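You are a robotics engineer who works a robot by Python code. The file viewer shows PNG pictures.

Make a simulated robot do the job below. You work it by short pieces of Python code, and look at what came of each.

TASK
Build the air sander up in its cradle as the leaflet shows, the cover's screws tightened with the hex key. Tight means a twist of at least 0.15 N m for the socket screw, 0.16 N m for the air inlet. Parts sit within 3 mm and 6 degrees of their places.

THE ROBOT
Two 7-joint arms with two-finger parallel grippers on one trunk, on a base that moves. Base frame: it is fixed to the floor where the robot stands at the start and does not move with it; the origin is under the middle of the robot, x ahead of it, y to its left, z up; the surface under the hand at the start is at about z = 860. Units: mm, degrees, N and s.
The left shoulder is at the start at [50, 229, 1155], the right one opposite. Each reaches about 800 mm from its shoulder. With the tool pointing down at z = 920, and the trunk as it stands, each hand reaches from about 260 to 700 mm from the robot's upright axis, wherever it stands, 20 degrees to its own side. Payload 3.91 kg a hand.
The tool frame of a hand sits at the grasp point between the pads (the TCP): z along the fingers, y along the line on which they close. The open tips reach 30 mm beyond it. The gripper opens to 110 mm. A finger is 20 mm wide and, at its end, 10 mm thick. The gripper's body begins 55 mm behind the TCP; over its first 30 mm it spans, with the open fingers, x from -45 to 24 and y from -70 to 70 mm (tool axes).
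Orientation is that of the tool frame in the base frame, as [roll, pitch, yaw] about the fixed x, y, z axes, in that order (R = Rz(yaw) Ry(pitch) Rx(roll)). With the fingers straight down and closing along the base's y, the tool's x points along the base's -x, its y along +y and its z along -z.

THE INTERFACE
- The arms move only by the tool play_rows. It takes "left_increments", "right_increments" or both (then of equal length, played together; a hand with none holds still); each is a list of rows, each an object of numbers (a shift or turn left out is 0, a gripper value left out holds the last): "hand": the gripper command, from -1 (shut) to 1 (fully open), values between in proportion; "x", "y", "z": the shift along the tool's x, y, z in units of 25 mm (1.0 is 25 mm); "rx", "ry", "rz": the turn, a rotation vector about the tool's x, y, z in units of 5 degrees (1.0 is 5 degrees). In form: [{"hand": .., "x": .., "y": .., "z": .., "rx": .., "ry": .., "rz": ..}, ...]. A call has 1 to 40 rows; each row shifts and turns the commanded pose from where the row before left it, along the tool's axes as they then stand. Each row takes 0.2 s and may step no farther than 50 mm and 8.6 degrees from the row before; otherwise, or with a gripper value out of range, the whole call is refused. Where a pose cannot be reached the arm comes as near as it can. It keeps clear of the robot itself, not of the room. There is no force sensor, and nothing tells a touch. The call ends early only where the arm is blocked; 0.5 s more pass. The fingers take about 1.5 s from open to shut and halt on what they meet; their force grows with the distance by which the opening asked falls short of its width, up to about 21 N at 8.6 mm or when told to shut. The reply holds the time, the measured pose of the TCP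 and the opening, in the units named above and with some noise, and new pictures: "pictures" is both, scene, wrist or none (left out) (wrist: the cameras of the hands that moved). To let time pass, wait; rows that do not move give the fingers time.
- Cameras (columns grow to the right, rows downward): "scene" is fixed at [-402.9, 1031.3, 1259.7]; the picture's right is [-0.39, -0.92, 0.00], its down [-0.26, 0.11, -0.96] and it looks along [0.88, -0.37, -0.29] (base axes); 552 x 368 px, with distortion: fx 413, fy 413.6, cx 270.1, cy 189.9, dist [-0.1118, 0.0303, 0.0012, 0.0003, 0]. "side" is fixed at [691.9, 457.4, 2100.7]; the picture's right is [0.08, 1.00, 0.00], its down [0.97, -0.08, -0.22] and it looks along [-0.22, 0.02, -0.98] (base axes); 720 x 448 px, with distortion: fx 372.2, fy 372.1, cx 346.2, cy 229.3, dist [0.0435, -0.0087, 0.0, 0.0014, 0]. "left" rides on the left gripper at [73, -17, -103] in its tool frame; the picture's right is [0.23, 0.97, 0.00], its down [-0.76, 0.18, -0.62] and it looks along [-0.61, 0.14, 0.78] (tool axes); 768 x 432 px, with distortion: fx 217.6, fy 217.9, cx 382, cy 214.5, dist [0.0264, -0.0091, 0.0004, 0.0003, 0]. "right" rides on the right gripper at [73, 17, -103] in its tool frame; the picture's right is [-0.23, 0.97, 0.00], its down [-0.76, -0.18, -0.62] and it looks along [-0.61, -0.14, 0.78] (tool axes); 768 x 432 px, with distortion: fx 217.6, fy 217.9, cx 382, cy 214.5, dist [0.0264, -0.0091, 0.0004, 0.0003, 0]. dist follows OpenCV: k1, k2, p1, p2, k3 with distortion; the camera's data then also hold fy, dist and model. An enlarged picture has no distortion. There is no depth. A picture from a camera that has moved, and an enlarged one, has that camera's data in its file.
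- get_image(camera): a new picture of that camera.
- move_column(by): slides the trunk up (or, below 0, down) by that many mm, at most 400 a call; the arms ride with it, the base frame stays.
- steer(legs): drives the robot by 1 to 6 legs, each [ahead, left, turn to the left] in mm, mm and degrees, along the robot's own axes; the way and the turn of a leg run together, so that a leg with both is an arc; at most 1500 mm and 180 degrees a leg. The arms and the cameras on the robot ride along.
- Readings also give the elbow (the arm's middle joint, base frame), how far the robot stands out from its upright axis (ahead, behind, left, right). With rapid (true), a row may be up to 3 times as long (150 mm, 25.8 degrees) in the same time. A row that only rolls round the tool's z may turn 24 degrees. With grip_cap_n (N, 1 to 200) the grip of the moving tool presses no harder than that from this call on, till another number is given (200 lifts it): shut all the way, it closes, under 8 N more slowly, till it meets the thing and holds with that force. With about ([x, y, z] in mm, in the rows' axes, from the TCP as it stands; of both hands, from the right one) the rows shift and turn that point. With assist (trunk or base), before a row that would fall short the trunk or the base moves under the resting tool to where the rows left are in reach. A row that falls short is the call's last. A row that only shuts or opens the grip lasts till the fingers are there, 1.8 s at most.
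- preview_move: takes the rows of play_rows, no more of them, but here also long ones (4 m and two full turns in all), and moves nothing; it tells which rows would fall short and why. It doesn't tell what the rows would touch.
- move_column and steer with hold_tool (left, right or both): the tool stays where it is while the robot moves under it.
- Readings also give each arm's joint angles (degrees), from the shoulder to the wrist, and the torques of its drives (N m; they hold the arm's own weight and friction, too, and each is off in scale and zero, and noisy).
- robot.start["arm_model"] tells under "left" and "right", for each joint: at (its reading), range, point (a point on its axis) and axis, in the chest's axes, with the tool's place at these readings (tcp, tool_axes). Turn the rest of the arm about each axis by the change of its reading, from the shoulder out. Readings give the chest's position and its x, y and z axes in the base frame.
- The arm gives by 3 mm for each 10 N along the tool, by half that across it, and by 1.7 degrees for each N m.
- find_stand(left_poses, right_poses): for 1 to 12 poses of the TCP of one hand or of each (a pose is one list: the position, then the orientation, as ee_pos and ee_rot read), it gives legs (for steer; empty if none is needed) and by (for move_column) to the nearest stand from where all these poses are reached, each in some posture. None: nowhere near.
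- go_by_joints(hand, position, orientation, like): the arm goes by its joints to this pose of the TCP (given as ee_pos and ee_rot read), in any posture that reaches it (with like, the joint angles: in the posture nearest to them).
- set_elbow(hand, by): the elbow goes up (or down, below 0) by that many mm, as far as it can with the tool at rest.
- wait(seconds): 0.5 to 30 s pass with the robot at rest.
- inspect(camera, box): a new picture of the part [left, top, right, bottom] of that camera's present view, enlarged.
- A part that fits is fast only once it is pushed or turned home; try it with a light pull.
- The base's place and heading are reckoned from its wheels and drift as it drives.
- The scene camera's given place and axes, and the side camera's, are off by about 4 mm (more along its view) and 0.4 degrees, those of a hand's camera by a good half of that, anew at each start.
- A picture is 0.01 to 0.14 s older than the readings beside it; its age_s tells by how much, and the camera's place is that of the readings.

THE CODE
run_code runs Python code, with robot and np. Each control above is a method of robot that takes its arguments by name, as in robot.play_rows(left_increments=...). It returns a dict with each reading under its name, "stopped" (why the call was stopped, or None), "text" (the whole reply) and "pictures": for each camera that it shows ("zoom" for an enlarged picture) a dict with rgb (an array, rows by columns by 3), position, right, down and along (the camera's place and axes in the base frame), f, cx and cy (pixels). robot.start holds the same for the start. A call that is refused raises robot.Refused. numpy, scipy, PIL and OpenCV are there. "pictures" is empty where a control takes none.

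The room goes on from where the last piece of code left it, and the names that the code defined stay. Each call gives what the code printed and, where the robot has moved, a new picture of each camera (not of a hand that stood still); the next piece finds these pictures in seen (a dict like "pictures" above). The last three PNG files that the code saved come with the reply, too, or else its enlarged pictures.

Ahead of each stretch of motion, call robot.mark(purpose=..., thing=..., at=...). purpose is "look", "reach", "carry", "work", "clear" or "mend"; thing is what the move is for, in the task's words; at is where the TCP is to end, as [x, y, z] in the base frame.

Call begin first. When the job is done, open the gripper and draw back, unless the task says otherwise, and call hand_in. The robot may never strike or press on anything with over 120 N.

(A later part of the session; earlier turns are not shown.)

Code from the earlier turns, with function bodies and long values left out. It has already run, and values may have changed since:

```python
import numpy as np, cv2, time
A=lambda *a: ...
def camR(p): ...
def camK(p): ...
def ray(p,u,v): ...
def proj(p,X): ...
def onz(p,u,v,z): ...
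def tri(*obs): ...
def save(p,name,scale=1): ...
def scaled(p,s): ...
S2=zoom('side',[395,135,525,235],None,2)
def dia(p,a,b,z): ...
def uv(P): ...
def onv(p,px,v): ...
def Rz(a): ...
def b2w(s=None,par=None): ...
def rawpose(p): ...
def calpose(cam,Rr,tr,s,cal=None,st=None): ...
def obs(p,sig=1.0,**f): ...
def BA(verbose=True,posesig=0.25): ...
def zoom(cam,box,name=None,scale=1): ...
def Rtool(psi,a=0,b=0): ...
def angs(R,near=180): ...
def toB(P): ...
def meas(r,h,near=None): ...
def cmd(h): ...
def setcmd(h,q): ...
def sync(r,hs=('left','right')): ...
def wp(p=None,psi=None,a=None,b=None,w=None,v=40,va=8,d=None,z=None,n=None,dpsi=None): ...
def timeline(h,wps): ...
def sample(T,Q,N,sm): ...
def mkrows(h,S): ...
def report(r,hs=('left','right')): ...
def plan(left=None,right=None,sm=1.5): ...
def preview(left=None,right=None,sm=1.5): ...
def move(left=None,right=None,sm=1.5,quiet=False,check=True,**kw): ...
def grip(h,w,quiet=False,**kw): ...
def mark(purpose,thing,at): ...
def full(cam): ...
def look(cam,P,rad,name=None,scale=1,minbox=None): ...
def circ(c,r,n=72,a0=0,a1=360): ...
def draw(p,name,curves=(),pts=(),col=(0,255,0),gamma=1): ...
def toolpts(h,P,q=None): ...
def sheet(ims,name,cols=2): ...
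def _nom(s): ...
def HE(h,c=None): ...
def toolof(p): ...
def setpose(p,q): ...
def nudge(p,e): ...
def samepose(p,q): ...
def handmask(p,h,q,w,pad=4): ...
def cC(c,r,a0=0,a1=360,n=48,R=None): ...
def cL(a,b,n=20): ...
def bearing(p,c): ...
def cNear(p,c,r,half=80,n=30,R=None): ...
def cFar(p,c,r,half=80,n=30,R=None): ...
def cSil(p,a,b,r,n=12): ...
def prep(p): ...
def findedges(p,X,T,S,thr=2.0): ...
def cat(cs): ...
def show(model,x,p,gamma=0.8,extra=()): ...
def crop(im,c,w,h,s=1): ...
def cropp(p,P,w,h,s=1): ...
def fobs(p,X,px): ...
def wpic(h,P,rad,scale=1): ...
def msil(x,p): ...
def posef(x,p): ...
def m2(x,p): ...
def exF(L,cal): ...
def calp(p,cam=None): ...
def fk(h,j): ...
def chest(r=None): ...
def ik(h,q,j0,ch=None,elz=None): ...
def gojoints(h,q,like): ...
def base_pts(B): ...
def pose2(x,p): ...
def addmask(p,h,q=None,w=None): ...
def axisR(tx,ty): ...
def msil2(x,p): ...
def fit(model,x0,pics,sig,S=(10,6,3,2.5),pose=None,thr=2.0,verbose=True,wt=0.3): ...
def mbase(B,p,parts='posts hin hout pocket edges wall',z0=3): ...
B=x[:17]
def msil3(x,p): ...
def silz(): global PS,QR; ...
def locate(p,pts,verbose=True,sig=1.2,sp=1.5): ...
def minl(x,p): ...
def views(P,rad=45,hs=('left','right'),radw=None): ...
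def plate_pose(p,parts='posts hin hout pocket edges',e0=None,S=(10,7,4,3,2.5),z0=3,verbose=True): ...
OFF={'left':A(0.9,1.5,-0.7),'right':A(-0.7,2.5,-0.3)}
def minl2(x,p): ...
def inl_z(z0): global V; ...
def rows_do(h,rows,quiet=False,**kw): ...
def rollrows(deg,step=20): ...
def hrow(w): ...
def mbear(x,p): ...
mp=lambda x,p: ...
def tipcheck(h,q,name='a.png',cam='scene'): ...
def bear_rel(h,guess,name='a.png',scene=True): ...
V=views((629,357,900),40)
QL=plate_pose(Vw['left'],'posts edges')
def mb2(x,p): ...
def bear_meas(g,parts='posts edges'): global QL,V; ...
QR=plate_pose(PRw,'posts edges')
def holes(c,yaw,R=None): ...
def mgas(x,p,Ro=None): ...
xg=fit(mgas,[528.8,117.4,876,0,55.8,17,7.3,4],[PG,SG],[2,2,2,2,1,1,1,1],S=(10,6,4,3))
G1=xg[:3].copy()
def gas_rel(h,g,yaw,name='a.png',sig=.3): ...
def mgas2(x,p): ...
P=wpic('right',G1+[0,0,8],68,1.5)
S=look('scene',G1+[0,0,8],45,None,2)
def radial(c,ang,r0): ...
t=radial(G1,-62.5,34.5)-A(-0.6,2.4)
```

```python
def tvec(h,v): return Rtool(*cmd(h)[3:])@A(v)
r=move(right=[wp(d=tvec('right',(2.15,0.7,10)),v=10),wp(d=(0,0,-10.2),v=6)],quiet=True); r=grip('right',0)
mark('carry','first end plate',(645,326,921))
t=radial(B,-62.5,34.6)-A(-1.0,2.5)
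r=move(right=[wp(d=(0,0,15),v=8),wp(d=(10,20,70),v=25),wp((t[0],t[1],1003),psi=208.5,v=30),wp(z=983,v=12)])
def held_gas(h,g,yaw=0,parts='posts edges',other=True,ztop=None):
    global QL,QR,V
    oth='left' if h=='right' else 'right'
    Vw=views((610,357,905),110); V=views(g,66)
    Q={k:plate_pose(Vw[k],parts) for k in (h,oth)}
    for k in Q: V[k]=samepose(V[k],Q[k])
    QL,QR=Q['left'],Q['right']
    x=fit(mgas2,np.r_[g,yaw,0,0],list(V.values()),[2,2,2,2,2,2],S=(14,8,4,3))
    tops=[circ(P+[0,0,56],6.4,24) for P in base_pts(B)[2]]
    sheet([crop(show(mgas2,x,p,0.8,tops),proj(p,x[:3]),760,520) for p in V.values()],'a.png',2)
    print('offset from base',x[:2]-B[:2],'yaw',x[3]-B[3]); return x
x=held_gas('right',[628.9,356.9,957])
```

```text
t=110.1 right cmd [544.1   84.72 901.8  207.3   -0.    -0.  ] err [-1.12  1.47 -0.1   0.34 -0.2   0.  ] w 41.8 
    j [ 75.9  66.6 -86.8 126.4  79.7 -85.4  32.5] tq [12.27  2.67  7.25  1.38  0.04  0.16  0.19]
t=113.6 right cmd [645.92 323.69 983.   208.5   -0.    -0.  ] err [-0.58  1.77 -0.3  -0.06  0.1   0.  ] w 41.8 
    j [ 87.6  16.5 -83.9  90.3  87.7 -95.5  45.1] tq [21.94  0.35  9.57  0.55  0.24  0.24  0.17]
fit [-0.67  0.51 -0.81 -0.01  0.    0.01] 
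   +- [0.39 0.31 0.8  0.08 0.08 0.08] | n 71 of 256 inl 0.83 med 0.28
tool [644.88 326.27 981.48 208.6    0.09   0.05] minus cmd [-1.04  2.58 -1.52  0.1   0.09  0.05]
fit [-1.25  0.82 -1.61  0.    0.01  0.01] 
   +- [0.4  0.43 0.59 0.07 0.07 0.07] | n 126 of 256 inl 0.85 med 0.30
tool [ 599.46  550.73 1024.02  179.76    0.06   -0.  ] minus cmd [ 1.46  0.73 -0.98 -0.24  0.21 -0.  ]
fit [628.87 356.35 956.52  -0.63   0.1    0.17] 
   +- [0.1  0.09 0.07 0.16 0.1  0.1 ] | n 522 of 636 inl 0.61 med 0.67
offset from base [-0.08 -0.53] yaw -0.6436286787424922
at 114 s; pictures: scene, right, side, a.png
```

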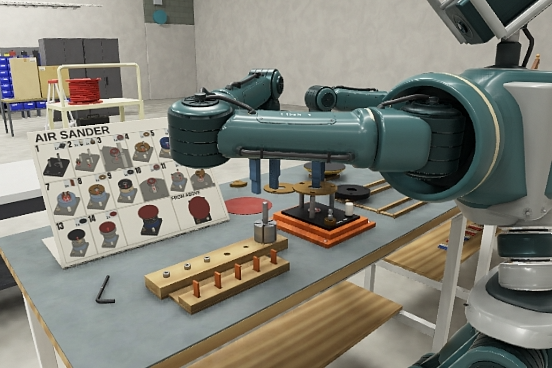

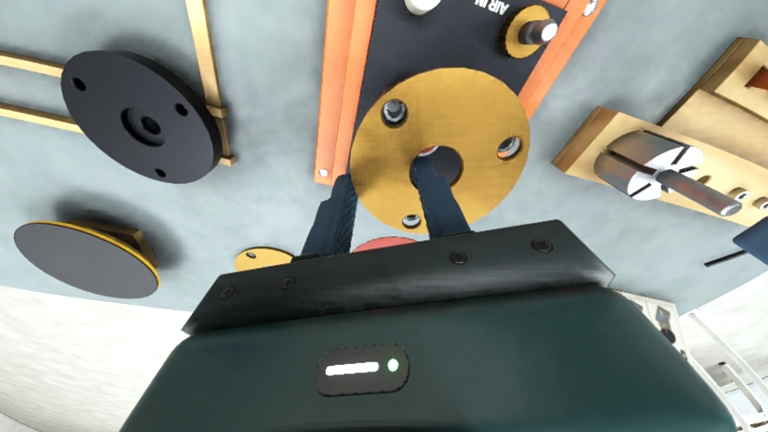

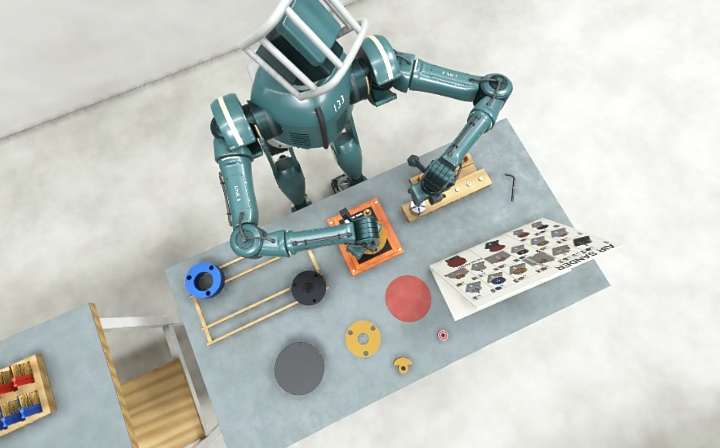

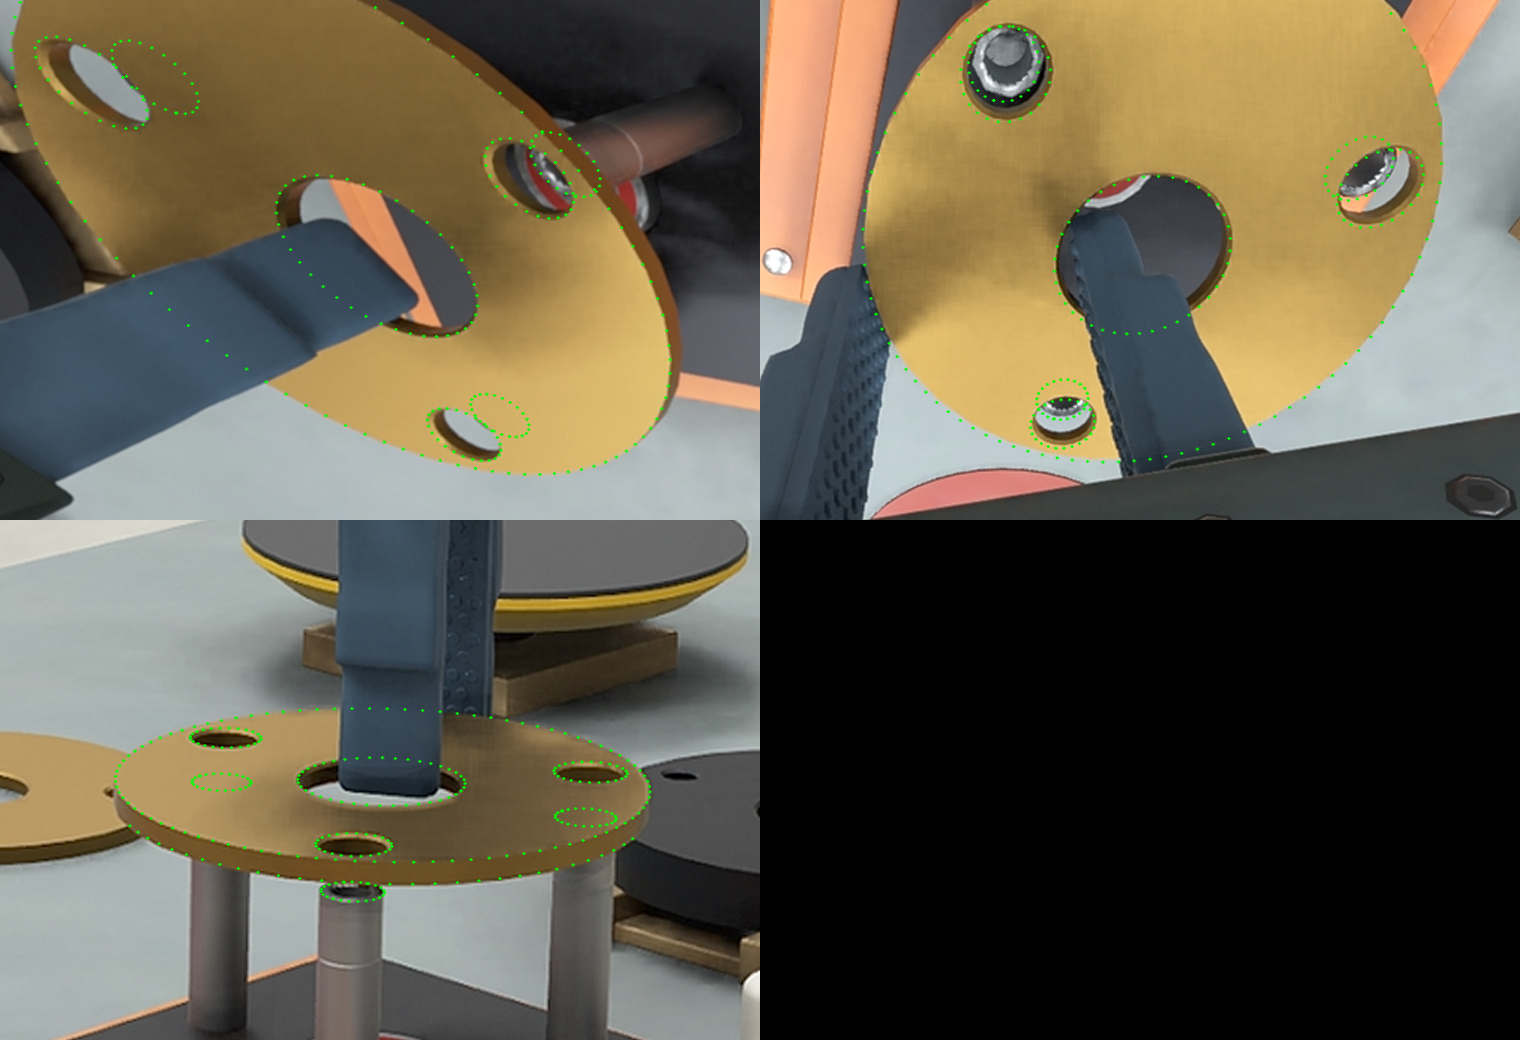

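```python
x2=fit(mgas2,x,[V['left'],V['scene']],[2,2,2,2,2,2],S=(6,4,3))
x3=fit(lambda x,p:mgas2(x[:6],p),np.r_[x2,0,0,0],list(V.values()),[2,2,2,2,2,2,1,1,1],S=(6,4,3),pose=lambda x,p:nudge(p,np.r_[x[6:9],0,0,0]) if p['cam']=='right' else p)
Pq=nudge(V['right'],np.r_[x3[6:9],0,0,0]); tops=[circ(P+[0,0,56],r_,24) for P in base_pts(B)[2] for r_ in (6.4,)]
sheet([draw(cropp(Pq,P+[0,0,56],130,130,3),None,tops) for P in base_pts(B)[2]],'a.png',3)
```

```text
fit [629.29 356.02 956.31  -0.56   0.09   0.19] 
   +- [0.13 0.17 0.11 0.19 0.1  0.1 ] | n 377 of 434 inl 0.82 med 0.44
fit [629.26 356.05 956.33  -0.59   0.12   0.19   0.89  -0.56   0.41] 
   +- [0.13 0.16 0.11 0.12 0.1  0.09 0.16 0.2  0.23] | n 543 of 636 inl 0.85 med 0.37
at 114 s; pictures: a.png
```

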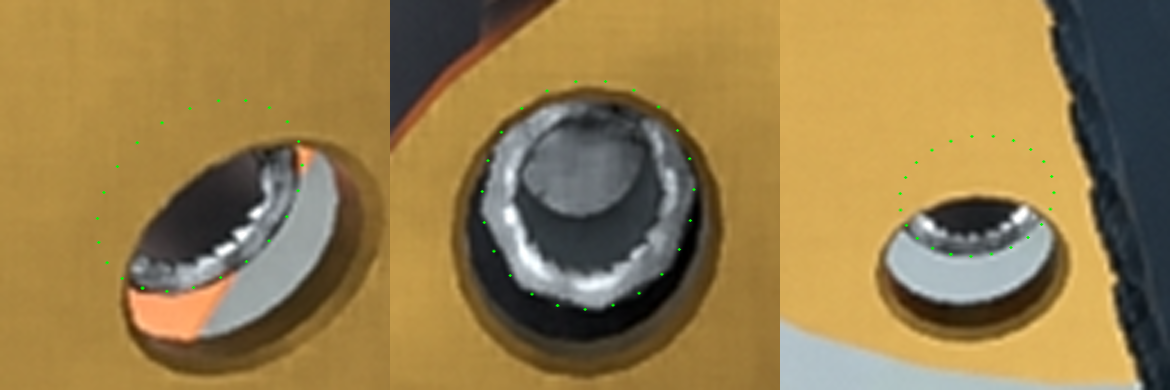

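```python
def corr(h,c,dxy,dyaw,dz=0,**kw):
    q=cmd(h); t=q[:3]+OFF[h]; c=A(c[:3]); t2=c+Rz(dyaw)@(t-c)+A(dxy[0],dxy[1],dz)
    return wp(d=t2-t,dpsi=dyaw,**kw)
r=move(right=[corr('right',x3,B[:2]-x3[:2],B[3]-x3[3],-2.5,v=3),wp(d=(0,0,-9),v=3)])
e=(meas(r,'right')-cmd('right'))[2]
if e<1.5:
    r=move(right=[wp(d=(0,0,-44.6),v=9)])
S=look('scene',(629,357,905),45,'a.png',1.5)
```

```text
t=115.0 right cmd [645.92 324.69 971.5  209.1   -0.    -0.  ] err [-0.29  1.3   1.2  -0.16  0.    0.4 ] w 41.8 
    j [ 86.7  16.3 -84.7  90.4  86.5 -94.7  45. ] tq [21.19 -0.28  9.58  1.31  0.47  0.47  0.16]
t=116.7 right cmd [645.92 324.69 926.9  209.1   -0.    -0.  ] err [-1.08  1.15  0.8   0.04  0.2   0.1 ] w 41.8 
    j [ 82.2  16.4 -87.1  89.7  82.5 -90.9  44.1] tq [21.22 -0.91  9.95  2.11  0.5   0.45  0.1 ]
at 117 s; pictures: scene, right, side, a.png
```

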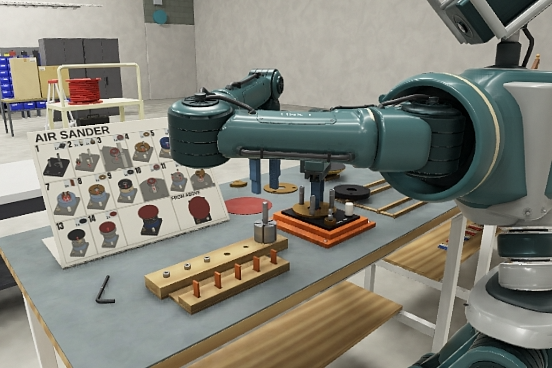

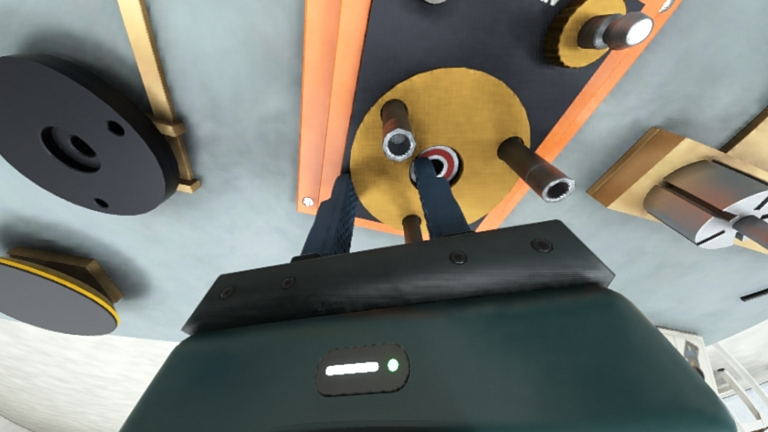

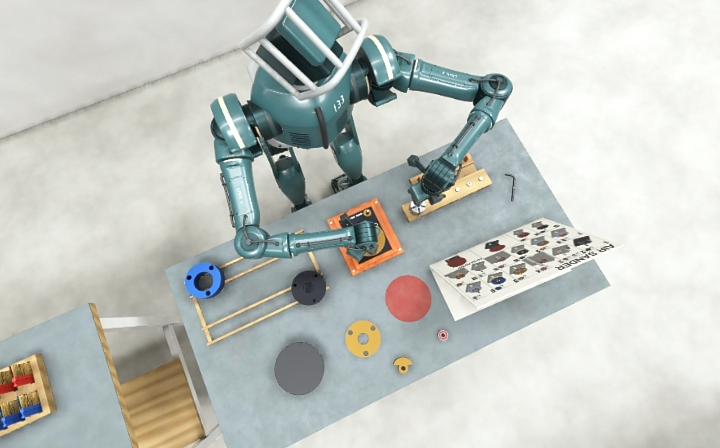

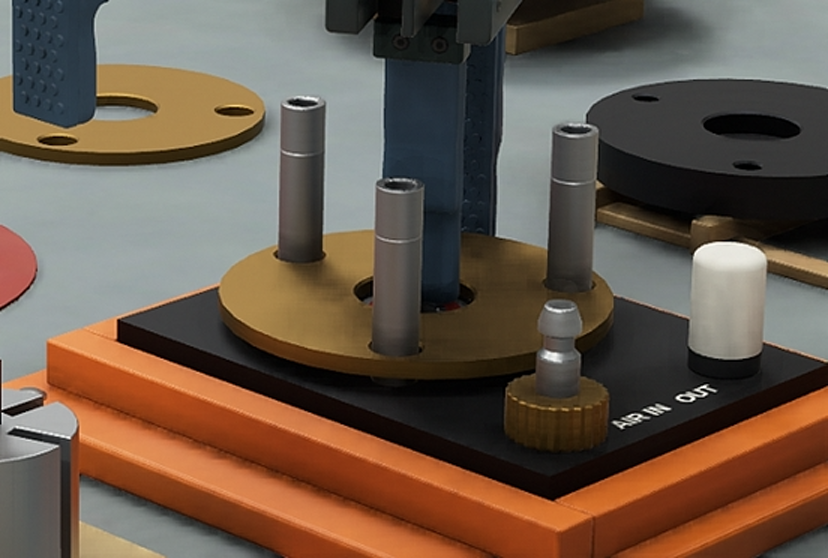

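```python
mark('clear','first end plate',(645,326,1000))
r=move(right=[wp(w=52,n=2),wp(n=1),wp(z=1000,v=25)],sm=1,quiet=True)
mark('reach','cylinder',(550,-210,905))
t=radial((529.5,-172.7),-62.5,43)-A(-1,2.5)
r=move(right=[wp((600,100,1010),v=42,w=44),wp((t[0],t[1],990),psi=207.5,v=42),wp(z=960,v=20)])
S=look('scene',(629,357,905),45,None,2)
x=fit(mgas2,[628.9,356.9,895.2,0,0,0],[S],[.3,.3,2,1,1,1],S=(8,5,3))
P=wpic('right',(529.5,-172.7,905),75,1.5); T=look('side',(529.5,-172.7,905),80,None,1.5)
def mcyl(x,p):
    c=A(x[:3]); Ry=Rz(x[3]); cs=[cC(c,x[4],n=90),cC(c+Ry@A(x[6],x[7],0),x[5],n=60)]+[cC(h,x[8],n=24) for h in holes(c,x[3])]
    return cs
xc=fit(mcyl,[529,-172.7,911,0,55.7,30,3.5,0,7.6],[P],[3,3,2,2,.3,2,2,1,1],S=(16,10,6,4,3))
save(crop(show(mgas2,x,S),proj(S,x[:3]),800,500),'a.png'); save(show(mcyl,xc,P),'b.png'); q=toolof(P); print(q-cmd('right'),Rtool(*q[3:]).T@(xc[:3]-q[:3]))
```

```text
t=123.1 right cmd [ 550.36 -213.34  960.    207.5    -0.     -0.  ] err [-0.65 -2.25 -0.4   0.04  0.    0.  ] w 44.1 
    j [ 75.6  91.8 -77.1  92.5  90.5 -88.5 -26.8] tq [7.94 4.52 8.17 0.06 0.1  0.17 0.15]
fit [629.03 357.02 895.76  -0.22  -0.08   0.06] 
   +- [0.21 0.24 0.14 0.33 0.14 0.14] | n 188 of 232 inl 0.78 med 0.42
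fit [ 529.35 -174.41  910.1    -0.02   55.75   30.53    3.95   -0.02    7.82] 
   +- [0.14 0.18 0.43 0.17 0.16 0.15 0.2  0.18 0.1 ] | n 191 of 222 inl 0.98 med 0.18
[-0.33 -0.15 -1.46  0.05  0.01 -0.15] [ 0.24 44.09 48.55]
at 123 s; pictures: scene, right, side, a.png, b.png
```

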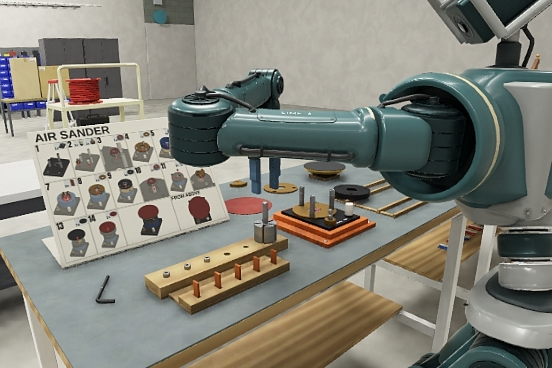

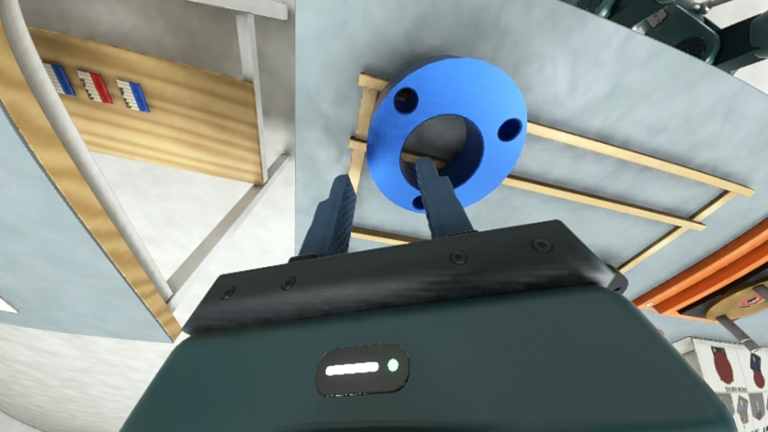

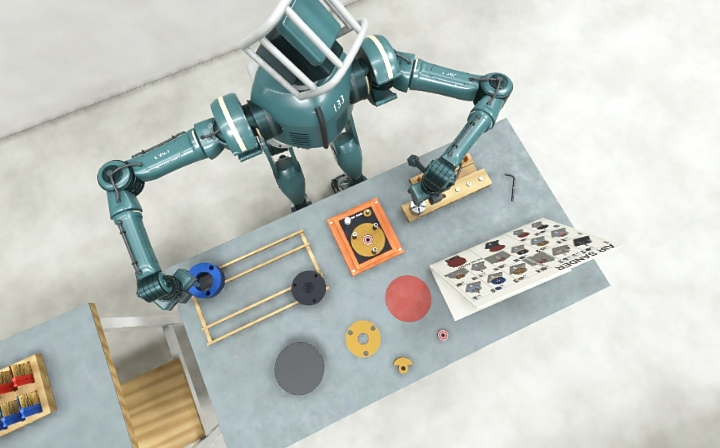

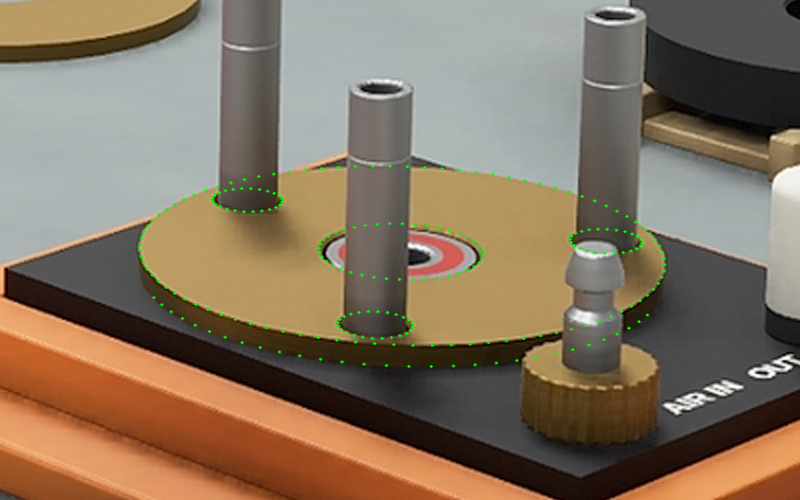

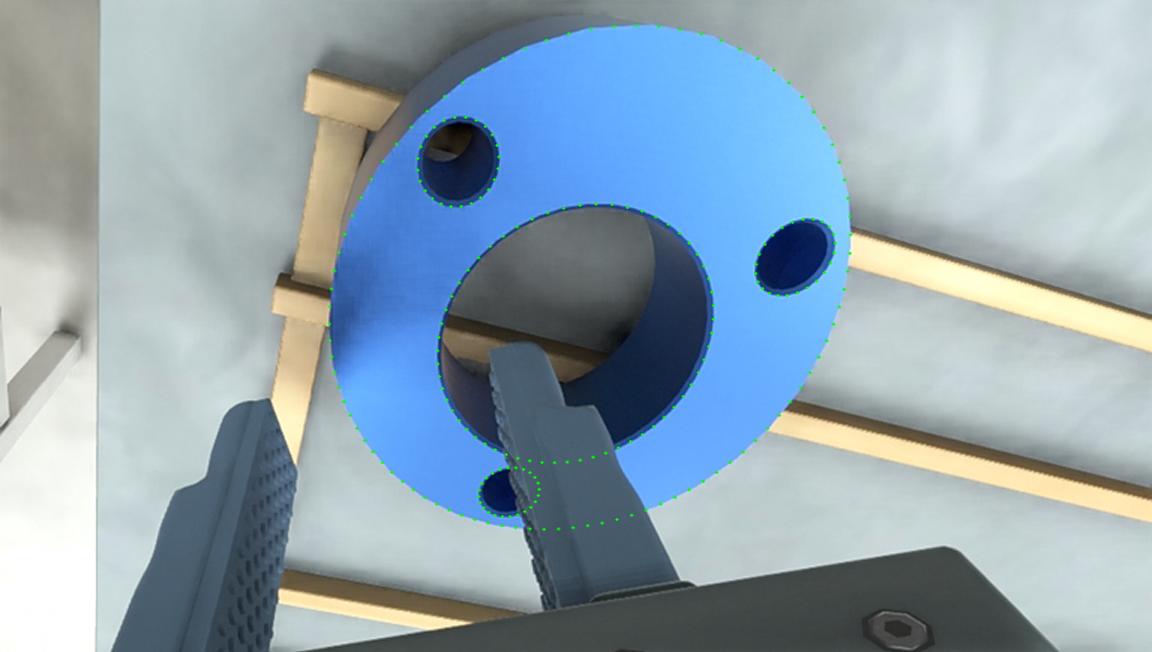

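```python
r=move(right=[wp(d=tvec('right',(-3.3,1.3,12)),v=12),wp(d=(0,0,-42.5),v=14)],quiet=True); r=grip('right',0)
# cylinder centre in tool frame: (3.55, 42.8)
cT=A(3.55,42.8,-6)
t=B[:3]-Rtool(207.5)@cT-A(-1,2.4,0)
mark('carry','cylinder',(t[0],t[1],930))
r=move(right=[wp(d=(0,0,15),v=8),wp((560,-150,975),v=25),wp((620,150,1000),v=35),wp((t[0],t[1],1003),v=25),wp(z=988.5,v=10)])
def mcyl2(x,p):
    c=A(x[:3]); R=axisR(x[4],x[5]); cs=[cC(c,55.75,n=90,R=R),cC(c+R@Rz(x[3])@A(3.97,0,0),30.5,n=60,R=R)]+[cC(h,7.8,n=24,R=R) for h in holes(c,x[3],R)]
    cs.append(cNear(p,c-R[:,2]*40,55.75,50,R=R))
    if p['cam']=='scene': cs+=cSil(p,c,c-R[:,2]*40,55.75,16)
    return cs
def held(h,model,g,sig,z0=8,rad=66,hparts='posts edges',S=(14,8,4,3),extra=()):
    global QL,QR,V
    oth='left' if h=='right' else 'right'
    Vw=views((610,357,905),110); V=views(g[:3],rad)
    Q={h:plate_pose(Vw[h],hparts,z0=z0,verbose=False),oth:plate_pose(Vw[oth],'posts edges',z0=z0,verbose=False)}
    for k in Q: V[k]=samepose(V[k],Q[k])
    QL,QR=Q['left'],Q['right']; n=len(g)
    ps=lambda x,p:nudge(p,np.r_[x[n:n+3],0,0,0]) if p['cam']==h else nudge(p,np.r_[x[n+3:n+6],0,0,0]) if p['cam']==oth else p
    x=fit(lambda x,p:model(x[:n],p),np.r_[g,np.zeros(6)],list(V.values()),np.r_[sig,.8,.8,.8,.25,.25,.25],S=S,pose=ps)
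    for k in V: V[k]=ps(x,V[k])
    sheet([crop(show(model,x[:n],p,0.8,extra),proj(p,x[:3]),500,420) if 0 else cv2.resize(crop(show(model,x[:n],p,0.8,extra),proj(p,x[:3]),760,640),(570,480),interpolation=cv2.INTER_AREA) for p in V.values()],'a.png',3)
    print('offset from base',x[:2]-B[:2]); return x[:n]
tops=[circ(P+[0,0,56],6.4,24) for P in base_pts(B)[2]]
xc=held('right',mcyl2,A(628.9,356.9,992,0,0,0),[2,2,2,2,2,2],extra=tops)
```

```text
t=125.4 right cmd [ 552.68 -210.66  905.5   207.5    -0.     -0.  ] err [0.13 0.87 0.8  0.04 0.1  0.1 ] w 25.3 
    j [ 70.1  90.4 -81.1  91.7  89.7 -79.  -26.1] tq [8.77 5.   8.48 0.2  0.33 0.08 0.19]
t=130.5 right cmd [652.85 318.16 988.5  207.5   -0.    -0.  ] err [-1.08  1.21 -0.9   0.14 -0.1   0.4 ] w 25.3 
    j [  84.3   16.4  -78.6   89.6   84.1 -100.    44.6] tq [23.36  0.64 11.04  1.22  0.24  0.47  0.17]
tool [651.34 320.85 987.48 207.61   0.01   0.37] minus cmd [-1.51  2.7  -1.02  0.11  0.01  0.37]
tool [ 599.48  550.73 1023.97  179.74    0.08    0.01] minus cmd [ 1.48  0.73 -1.03 -0.26  0.23  0.01]
fit [628.95 356.6  992.68  -1.11  -0.42   0.27   0.24  -0.73  -0.12   0.11   0.17  -0.01] 
   +- [0.24 0.28 0.12 0.14 0.09 0.1  0.26 0.3  0.24 0.18 0.19 0.16] | n 542 of 788 inl 0.89 med 0.38
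offset from base [ 0.01 -0.28]
at 131 s; pictures: scene, right, side, a.png
```

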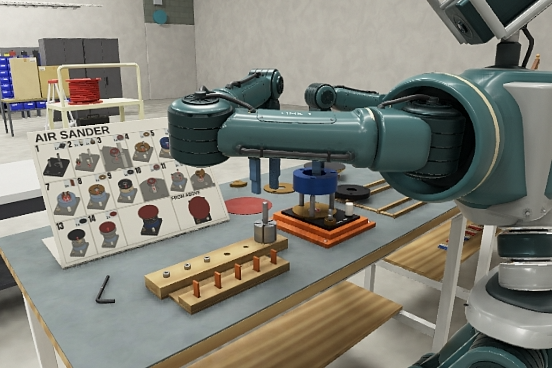

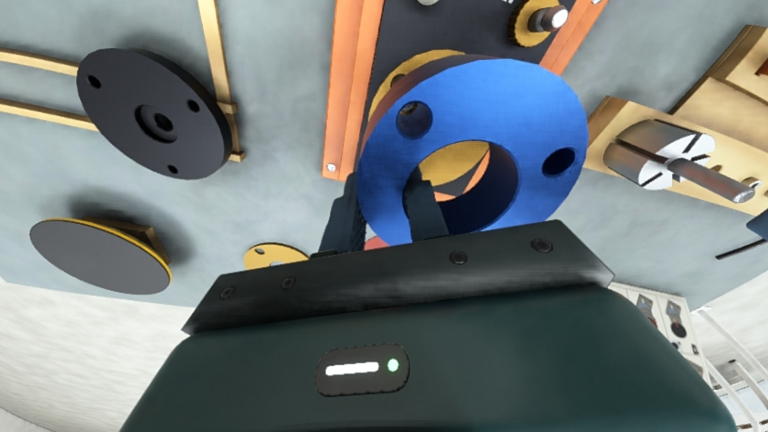

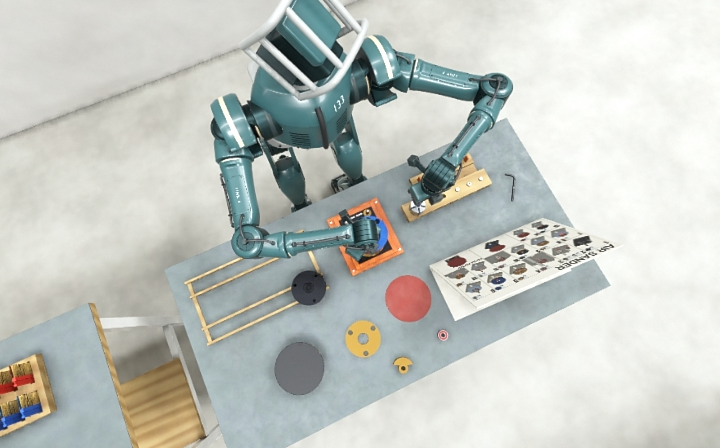

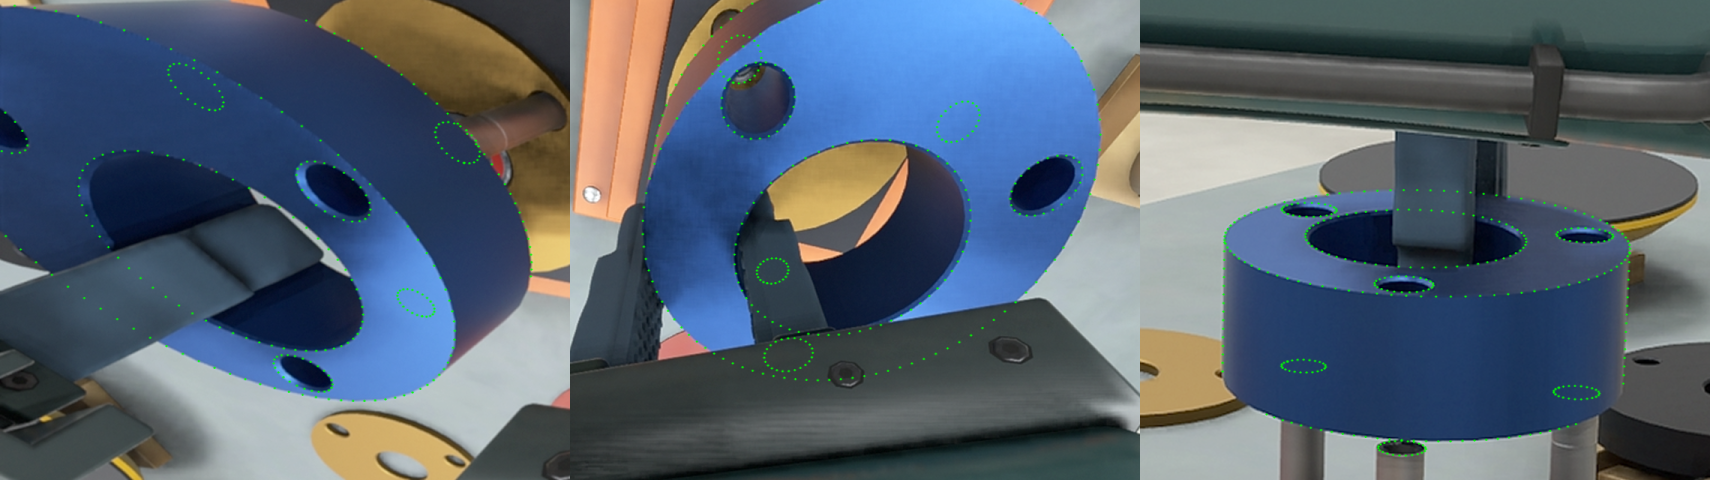

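```python
def corr6(h,c,target,dyaw,lean=(0,0),**kw):
    q=cmd(h); Rw=Rz(dyaw)@axisR(*lean).T; t=q[:3]+OFF[h]; c=A(c[:3])
    t2=A(target)+Rw@(t-c); an=angs(Rw@Rtool(*q[3:]),q[3])
    return wp(p=t2-OFF[h],psi=an[0],a=an[1],b=an[2],**kw)
bot=xc[:3]-axisR(*xc[4:6])[:,2]*40; print(bot)
r=move(right=[corr6('right',bot,(B[0],B[1],949.5),-xc[3],xc[4:6],v=3),wp(d=(0,0,-9),v=3)])
e=(meas(r,'right')-cmd('right'))[2]
if e<1.5:
    r=move(right=[wp(d=(0,0,-38),v=9),wp(d=(0,0,-7.8),v=4)])
S=look('scene',(629,357,915),45,None,2); x=fit(mcyl2,[628.9,356.9,935.7,0,0,0],[S],[.3,.3,2,1,1,1],S=(8,5,3)); save(crop(show(mcyl2,x,S),proj(S,x[:3]),800,600),'a.png')
```

```text
[629.24 356.41 952.68]
t=132.1 right cmd [653.51 318.91 975.98 208.61   0.25  -0.44] err [-0.79  0.12  0.12 -0.07 -0.05  0.04] w 25.3 
    j [ 83.   16.6 -78.9  89.2  83.5 -98.7  43. ] tq [23.93 -0.11 11.12  1.44  0.42  0.39  0.25]
t=133.9 right cmd [653.51 318.91 930.18 208.61   0.25  -0.44] err [-0.34  0.17  2.22 -0.07 -0.05  0.04] w 25.3 
    j [ 78.7  16.9 -82.1  88.7  79.5 -94.2  42.2] tq [23.44  0.62 10.14  1.01  0.05  0.27  0.22]
fit [629.14 357.08 936.17  -0.06   0.1   -0.38] 
   +- [0.21 0.23 0.12 0.32 0.13 0.13] | n 230 of 284 inl 0.90 med 0.34
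at 134 s; pictures: scene, right, side, a.png
```

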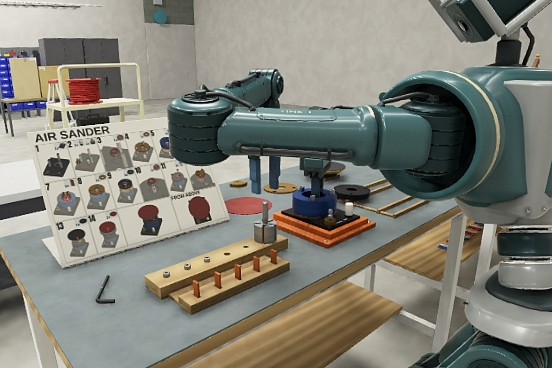

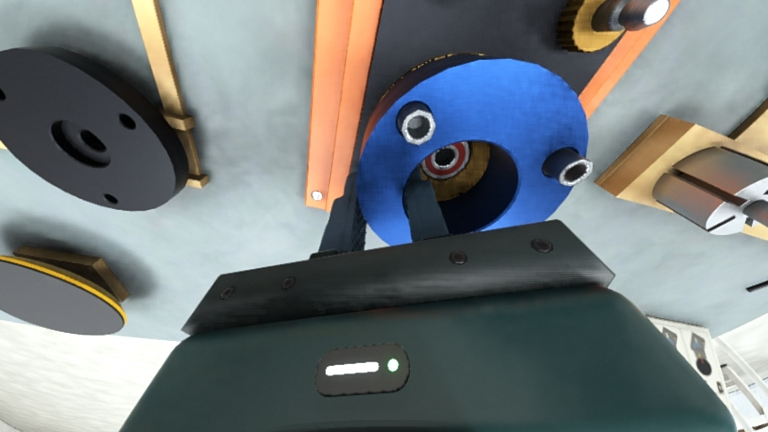

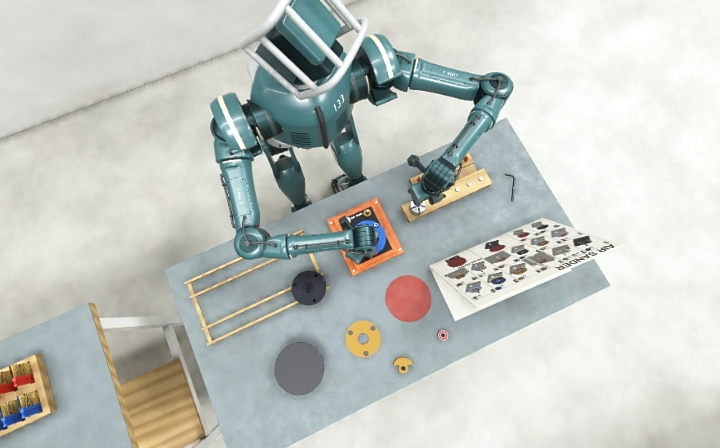

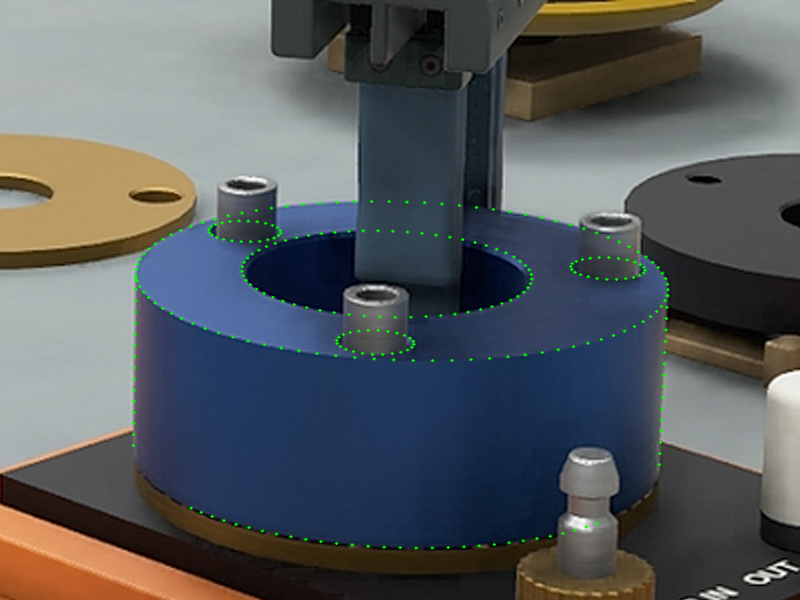

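```python
mark('clear','cylinder',(600,160,1020))
r=move(right=[wp(d=(0,0,1),w=38,n=2),wp(n=1),wp(z=1000,v=25),wp((600,160,1020),psi=180,a=0,b=0,v=35)],sm=1.2)
PLw=wpic('left',(610,357,905),110,1.5); QL=plate_pose(PLw,'posts edges',z0=48)
P=samepose(wpic('left',(599,552,925),45,1.5),QL); S=look('scene',(599,552,925),55,None,2)
def slots(c,yaw,r0,r1,w,R=np.eye(3),n=10):
    cs=[]
    for k in range(5):
        Q=R@Rz(yaw+72*k)
        for s in(-1,1): cs.append(cL(c+Q@A(r0+1,s*w/2,0),c+Q@A(r1-1.5,s*w/2,0),n))
        cs.append(cL(c+Q@A(r0,-w/4,0),c+Q@A(r0,w/4,0),3))
    return cs
def mrot(x,p):
    c=A(x[:3]); return [cC(c,x[4],n=72)]+slots(c,x[3],x[5],x[4],x[6])+cSil(p,c+[0,0,3],c+[0,0,42],x[7])+[cNear(p,c-[0,0,x[8]],x[4],60)]
print([np.degrees(np.arctan2(*(onz(S2,*px,923)-onz(S2,349,632,923))[1::-1])) for px in ((305,587),(368,570),(417,642),(360,699),(287,657))])
save(crop(P['rgb'],proj(P,A(599,552,925)),700,600),'a.png'); save(S,'b.png')
print(proj(P,A(598.9,551.8,923)))
```

```text
t=137.7 right cmd [ 600.  160. 1020.  180.   -0.    0.] err [-1.83 -1.04  0.4   0.04 -0.2  -0.1 ] w 37.8 
    j [  86.7   47.5  -75.9  114.3   92.6 -101.3   66.8] tq [15.9   0.75  7.8  -0.08  0.14 -0.06  0.16]
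fit [-1.25  0.98 -1.31 -0.    0.01  0.01] 
   +- [0.39 0.42 0.6  0.07 0.07 0.07] | n 179 of 256 inl 0.80 med 0.41
tool [ 599.04  550.89 1024.3   179.77    0.06    0.03] minus cmd [ 1.04  0.89 -0.7  -0.23  0.21  0.03]
[np.float64(-162.93319598987276), np.float64(136.53108990455752), np.float64(56.39597008787678), np.float64(-18.256957080491944), np.float64(-92.45542185835264)]
[565.7  329.12]
at 138 s; pictures: scene, right, side, a.png, b.png
```

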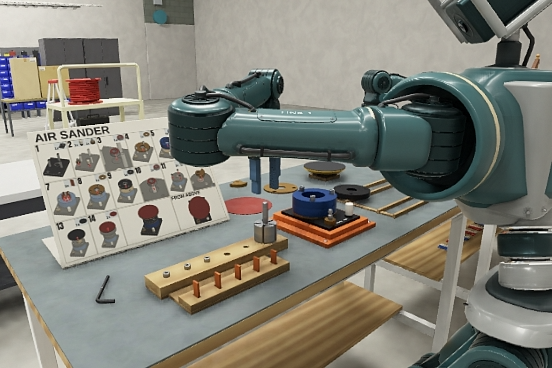

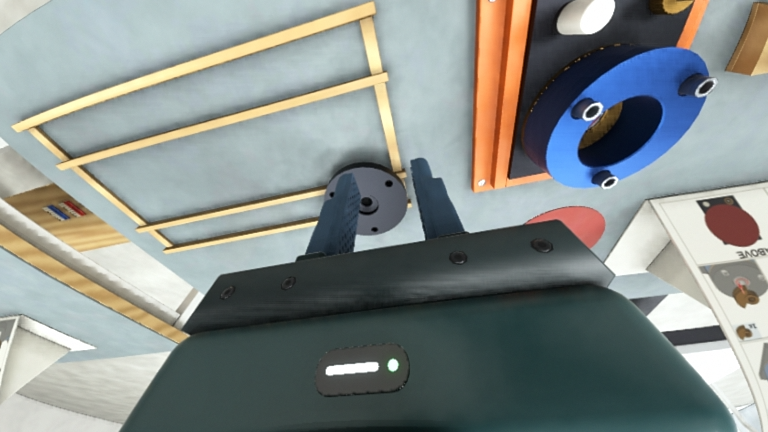

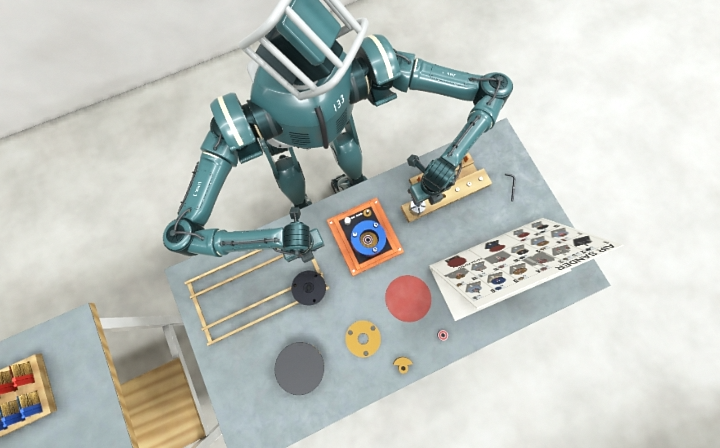

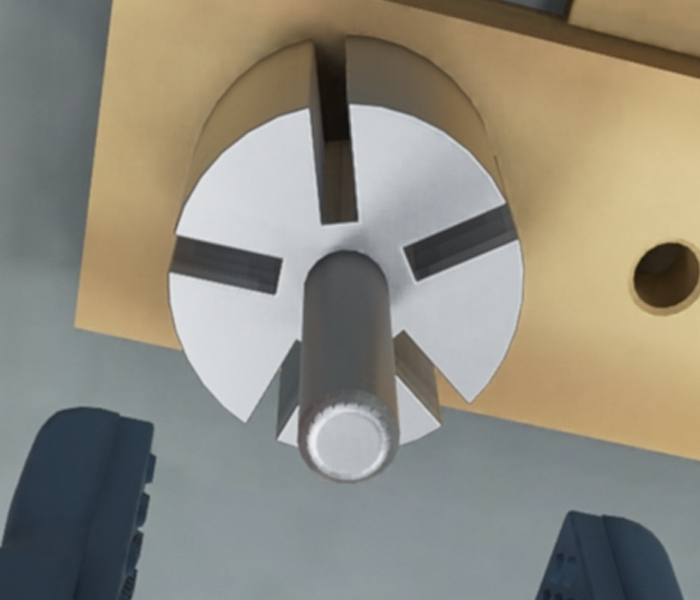

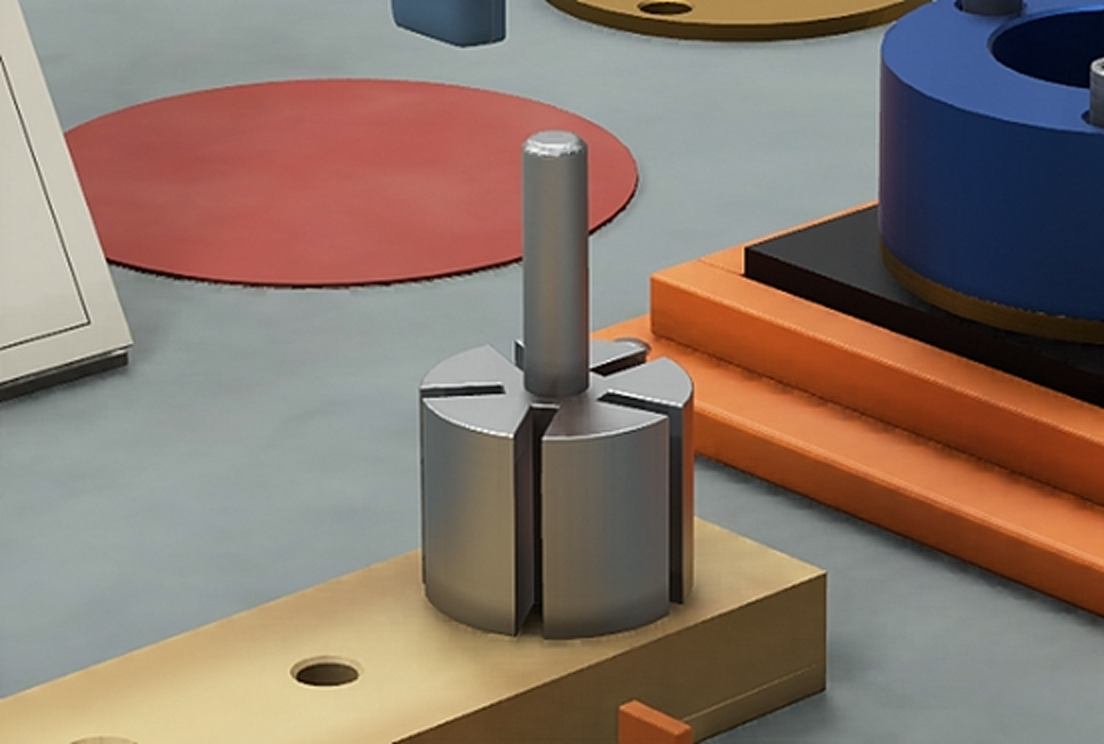

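```python
xr=fit(mrot,[598.9,551.8,922.5,-90,25,9,5,6,39.5],[P,S],[1,1,2,3,1,2,1,1,1],S=(12,8,4,3))
# vanes
PV=samepose(wpic('left',(515,660,900),70,1.5),QL); SV=look('scene',(515,650,895),45,None,2)
def mvane(x,p,R=None):
    # top centre x[:3], yaw x[3] (long side), length x[4], thickness x[5], visible height x[6]
    c=A(x[:3]); Q=(np.eye(3) if R is None else R)@Rz(x[3]); L,T=x[4]/2,x[5]/2; d=Q.T@(p.get('cam0',p['position'])-c); sx,sy=np.sign(d[:2])
    K=lambda a,b,z=0:c+Q@A(a*L,b*T,-z)
    return [cL(K(-.8,1),K(.8,1),10),cL(K(-.8,-1),K(.8,-1),10),cL(K(1,-.5),K(1,.5),3),cL(K(-1,-.5),K(-1,.5),3),cL(K(sx,-sy,1),K(sx,-sy,x[6]),14),cL(K(-sx,sy,1),K(-sx,sy,x[6]),14)]
VN=[]
for k in range(3):
    VN.append(fit(mvane,[515,606.5+45*k,904.5,0,14,4,22],[PV,SV],[2,2,3,2,1,1,.001],S=(20,12,6,3,2.5)))
mm=lambda x,p:sum([mvane(v,p) for v in VN],[])
sheet([show(mm,0,PV),show(mm,0,SV)],'a.png',1); sheet([crop(show(mrot,xr,p),proj(p,xr[:3]),500,600) for p in (P,S)],'b.png')
```

```text
fit [599.09 551.43 921.8  -89.87  24.7    9.57   5.12   5.9   38.74] 
   +- [0.07 0.05 0.1  0.18 0.07 0.15 0.11 0.09 0.19] | n 433 of 482 inl 0.69 med 0.57
fit [514.28 606.26 903.16   0.21  13.98   3.89  22.  ] 
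   +- [0.12 0.14 0.16 1.43 0.23 0.26 0.  ] | n 108 of 108 inl 0.70 med 0.40
fit [514.23 651.15 903.11   0.8   14.     4.02  22.  ] 
   +- [0.12 0.13 0.16 1.28 0.22 0.26 0.  ] | n 103 of 108 inl 0.90 med 0.32
fit [514.05 696.7  903.68  -0.78  13.87   3.74  22.  ] 
   +- [0.12 0.16 0.19 1.3  0.21 0.29 0.  ] | n 88 of 108 inl 0.94 med 0.24
at 138 s; pictures: a.png, b.png
```

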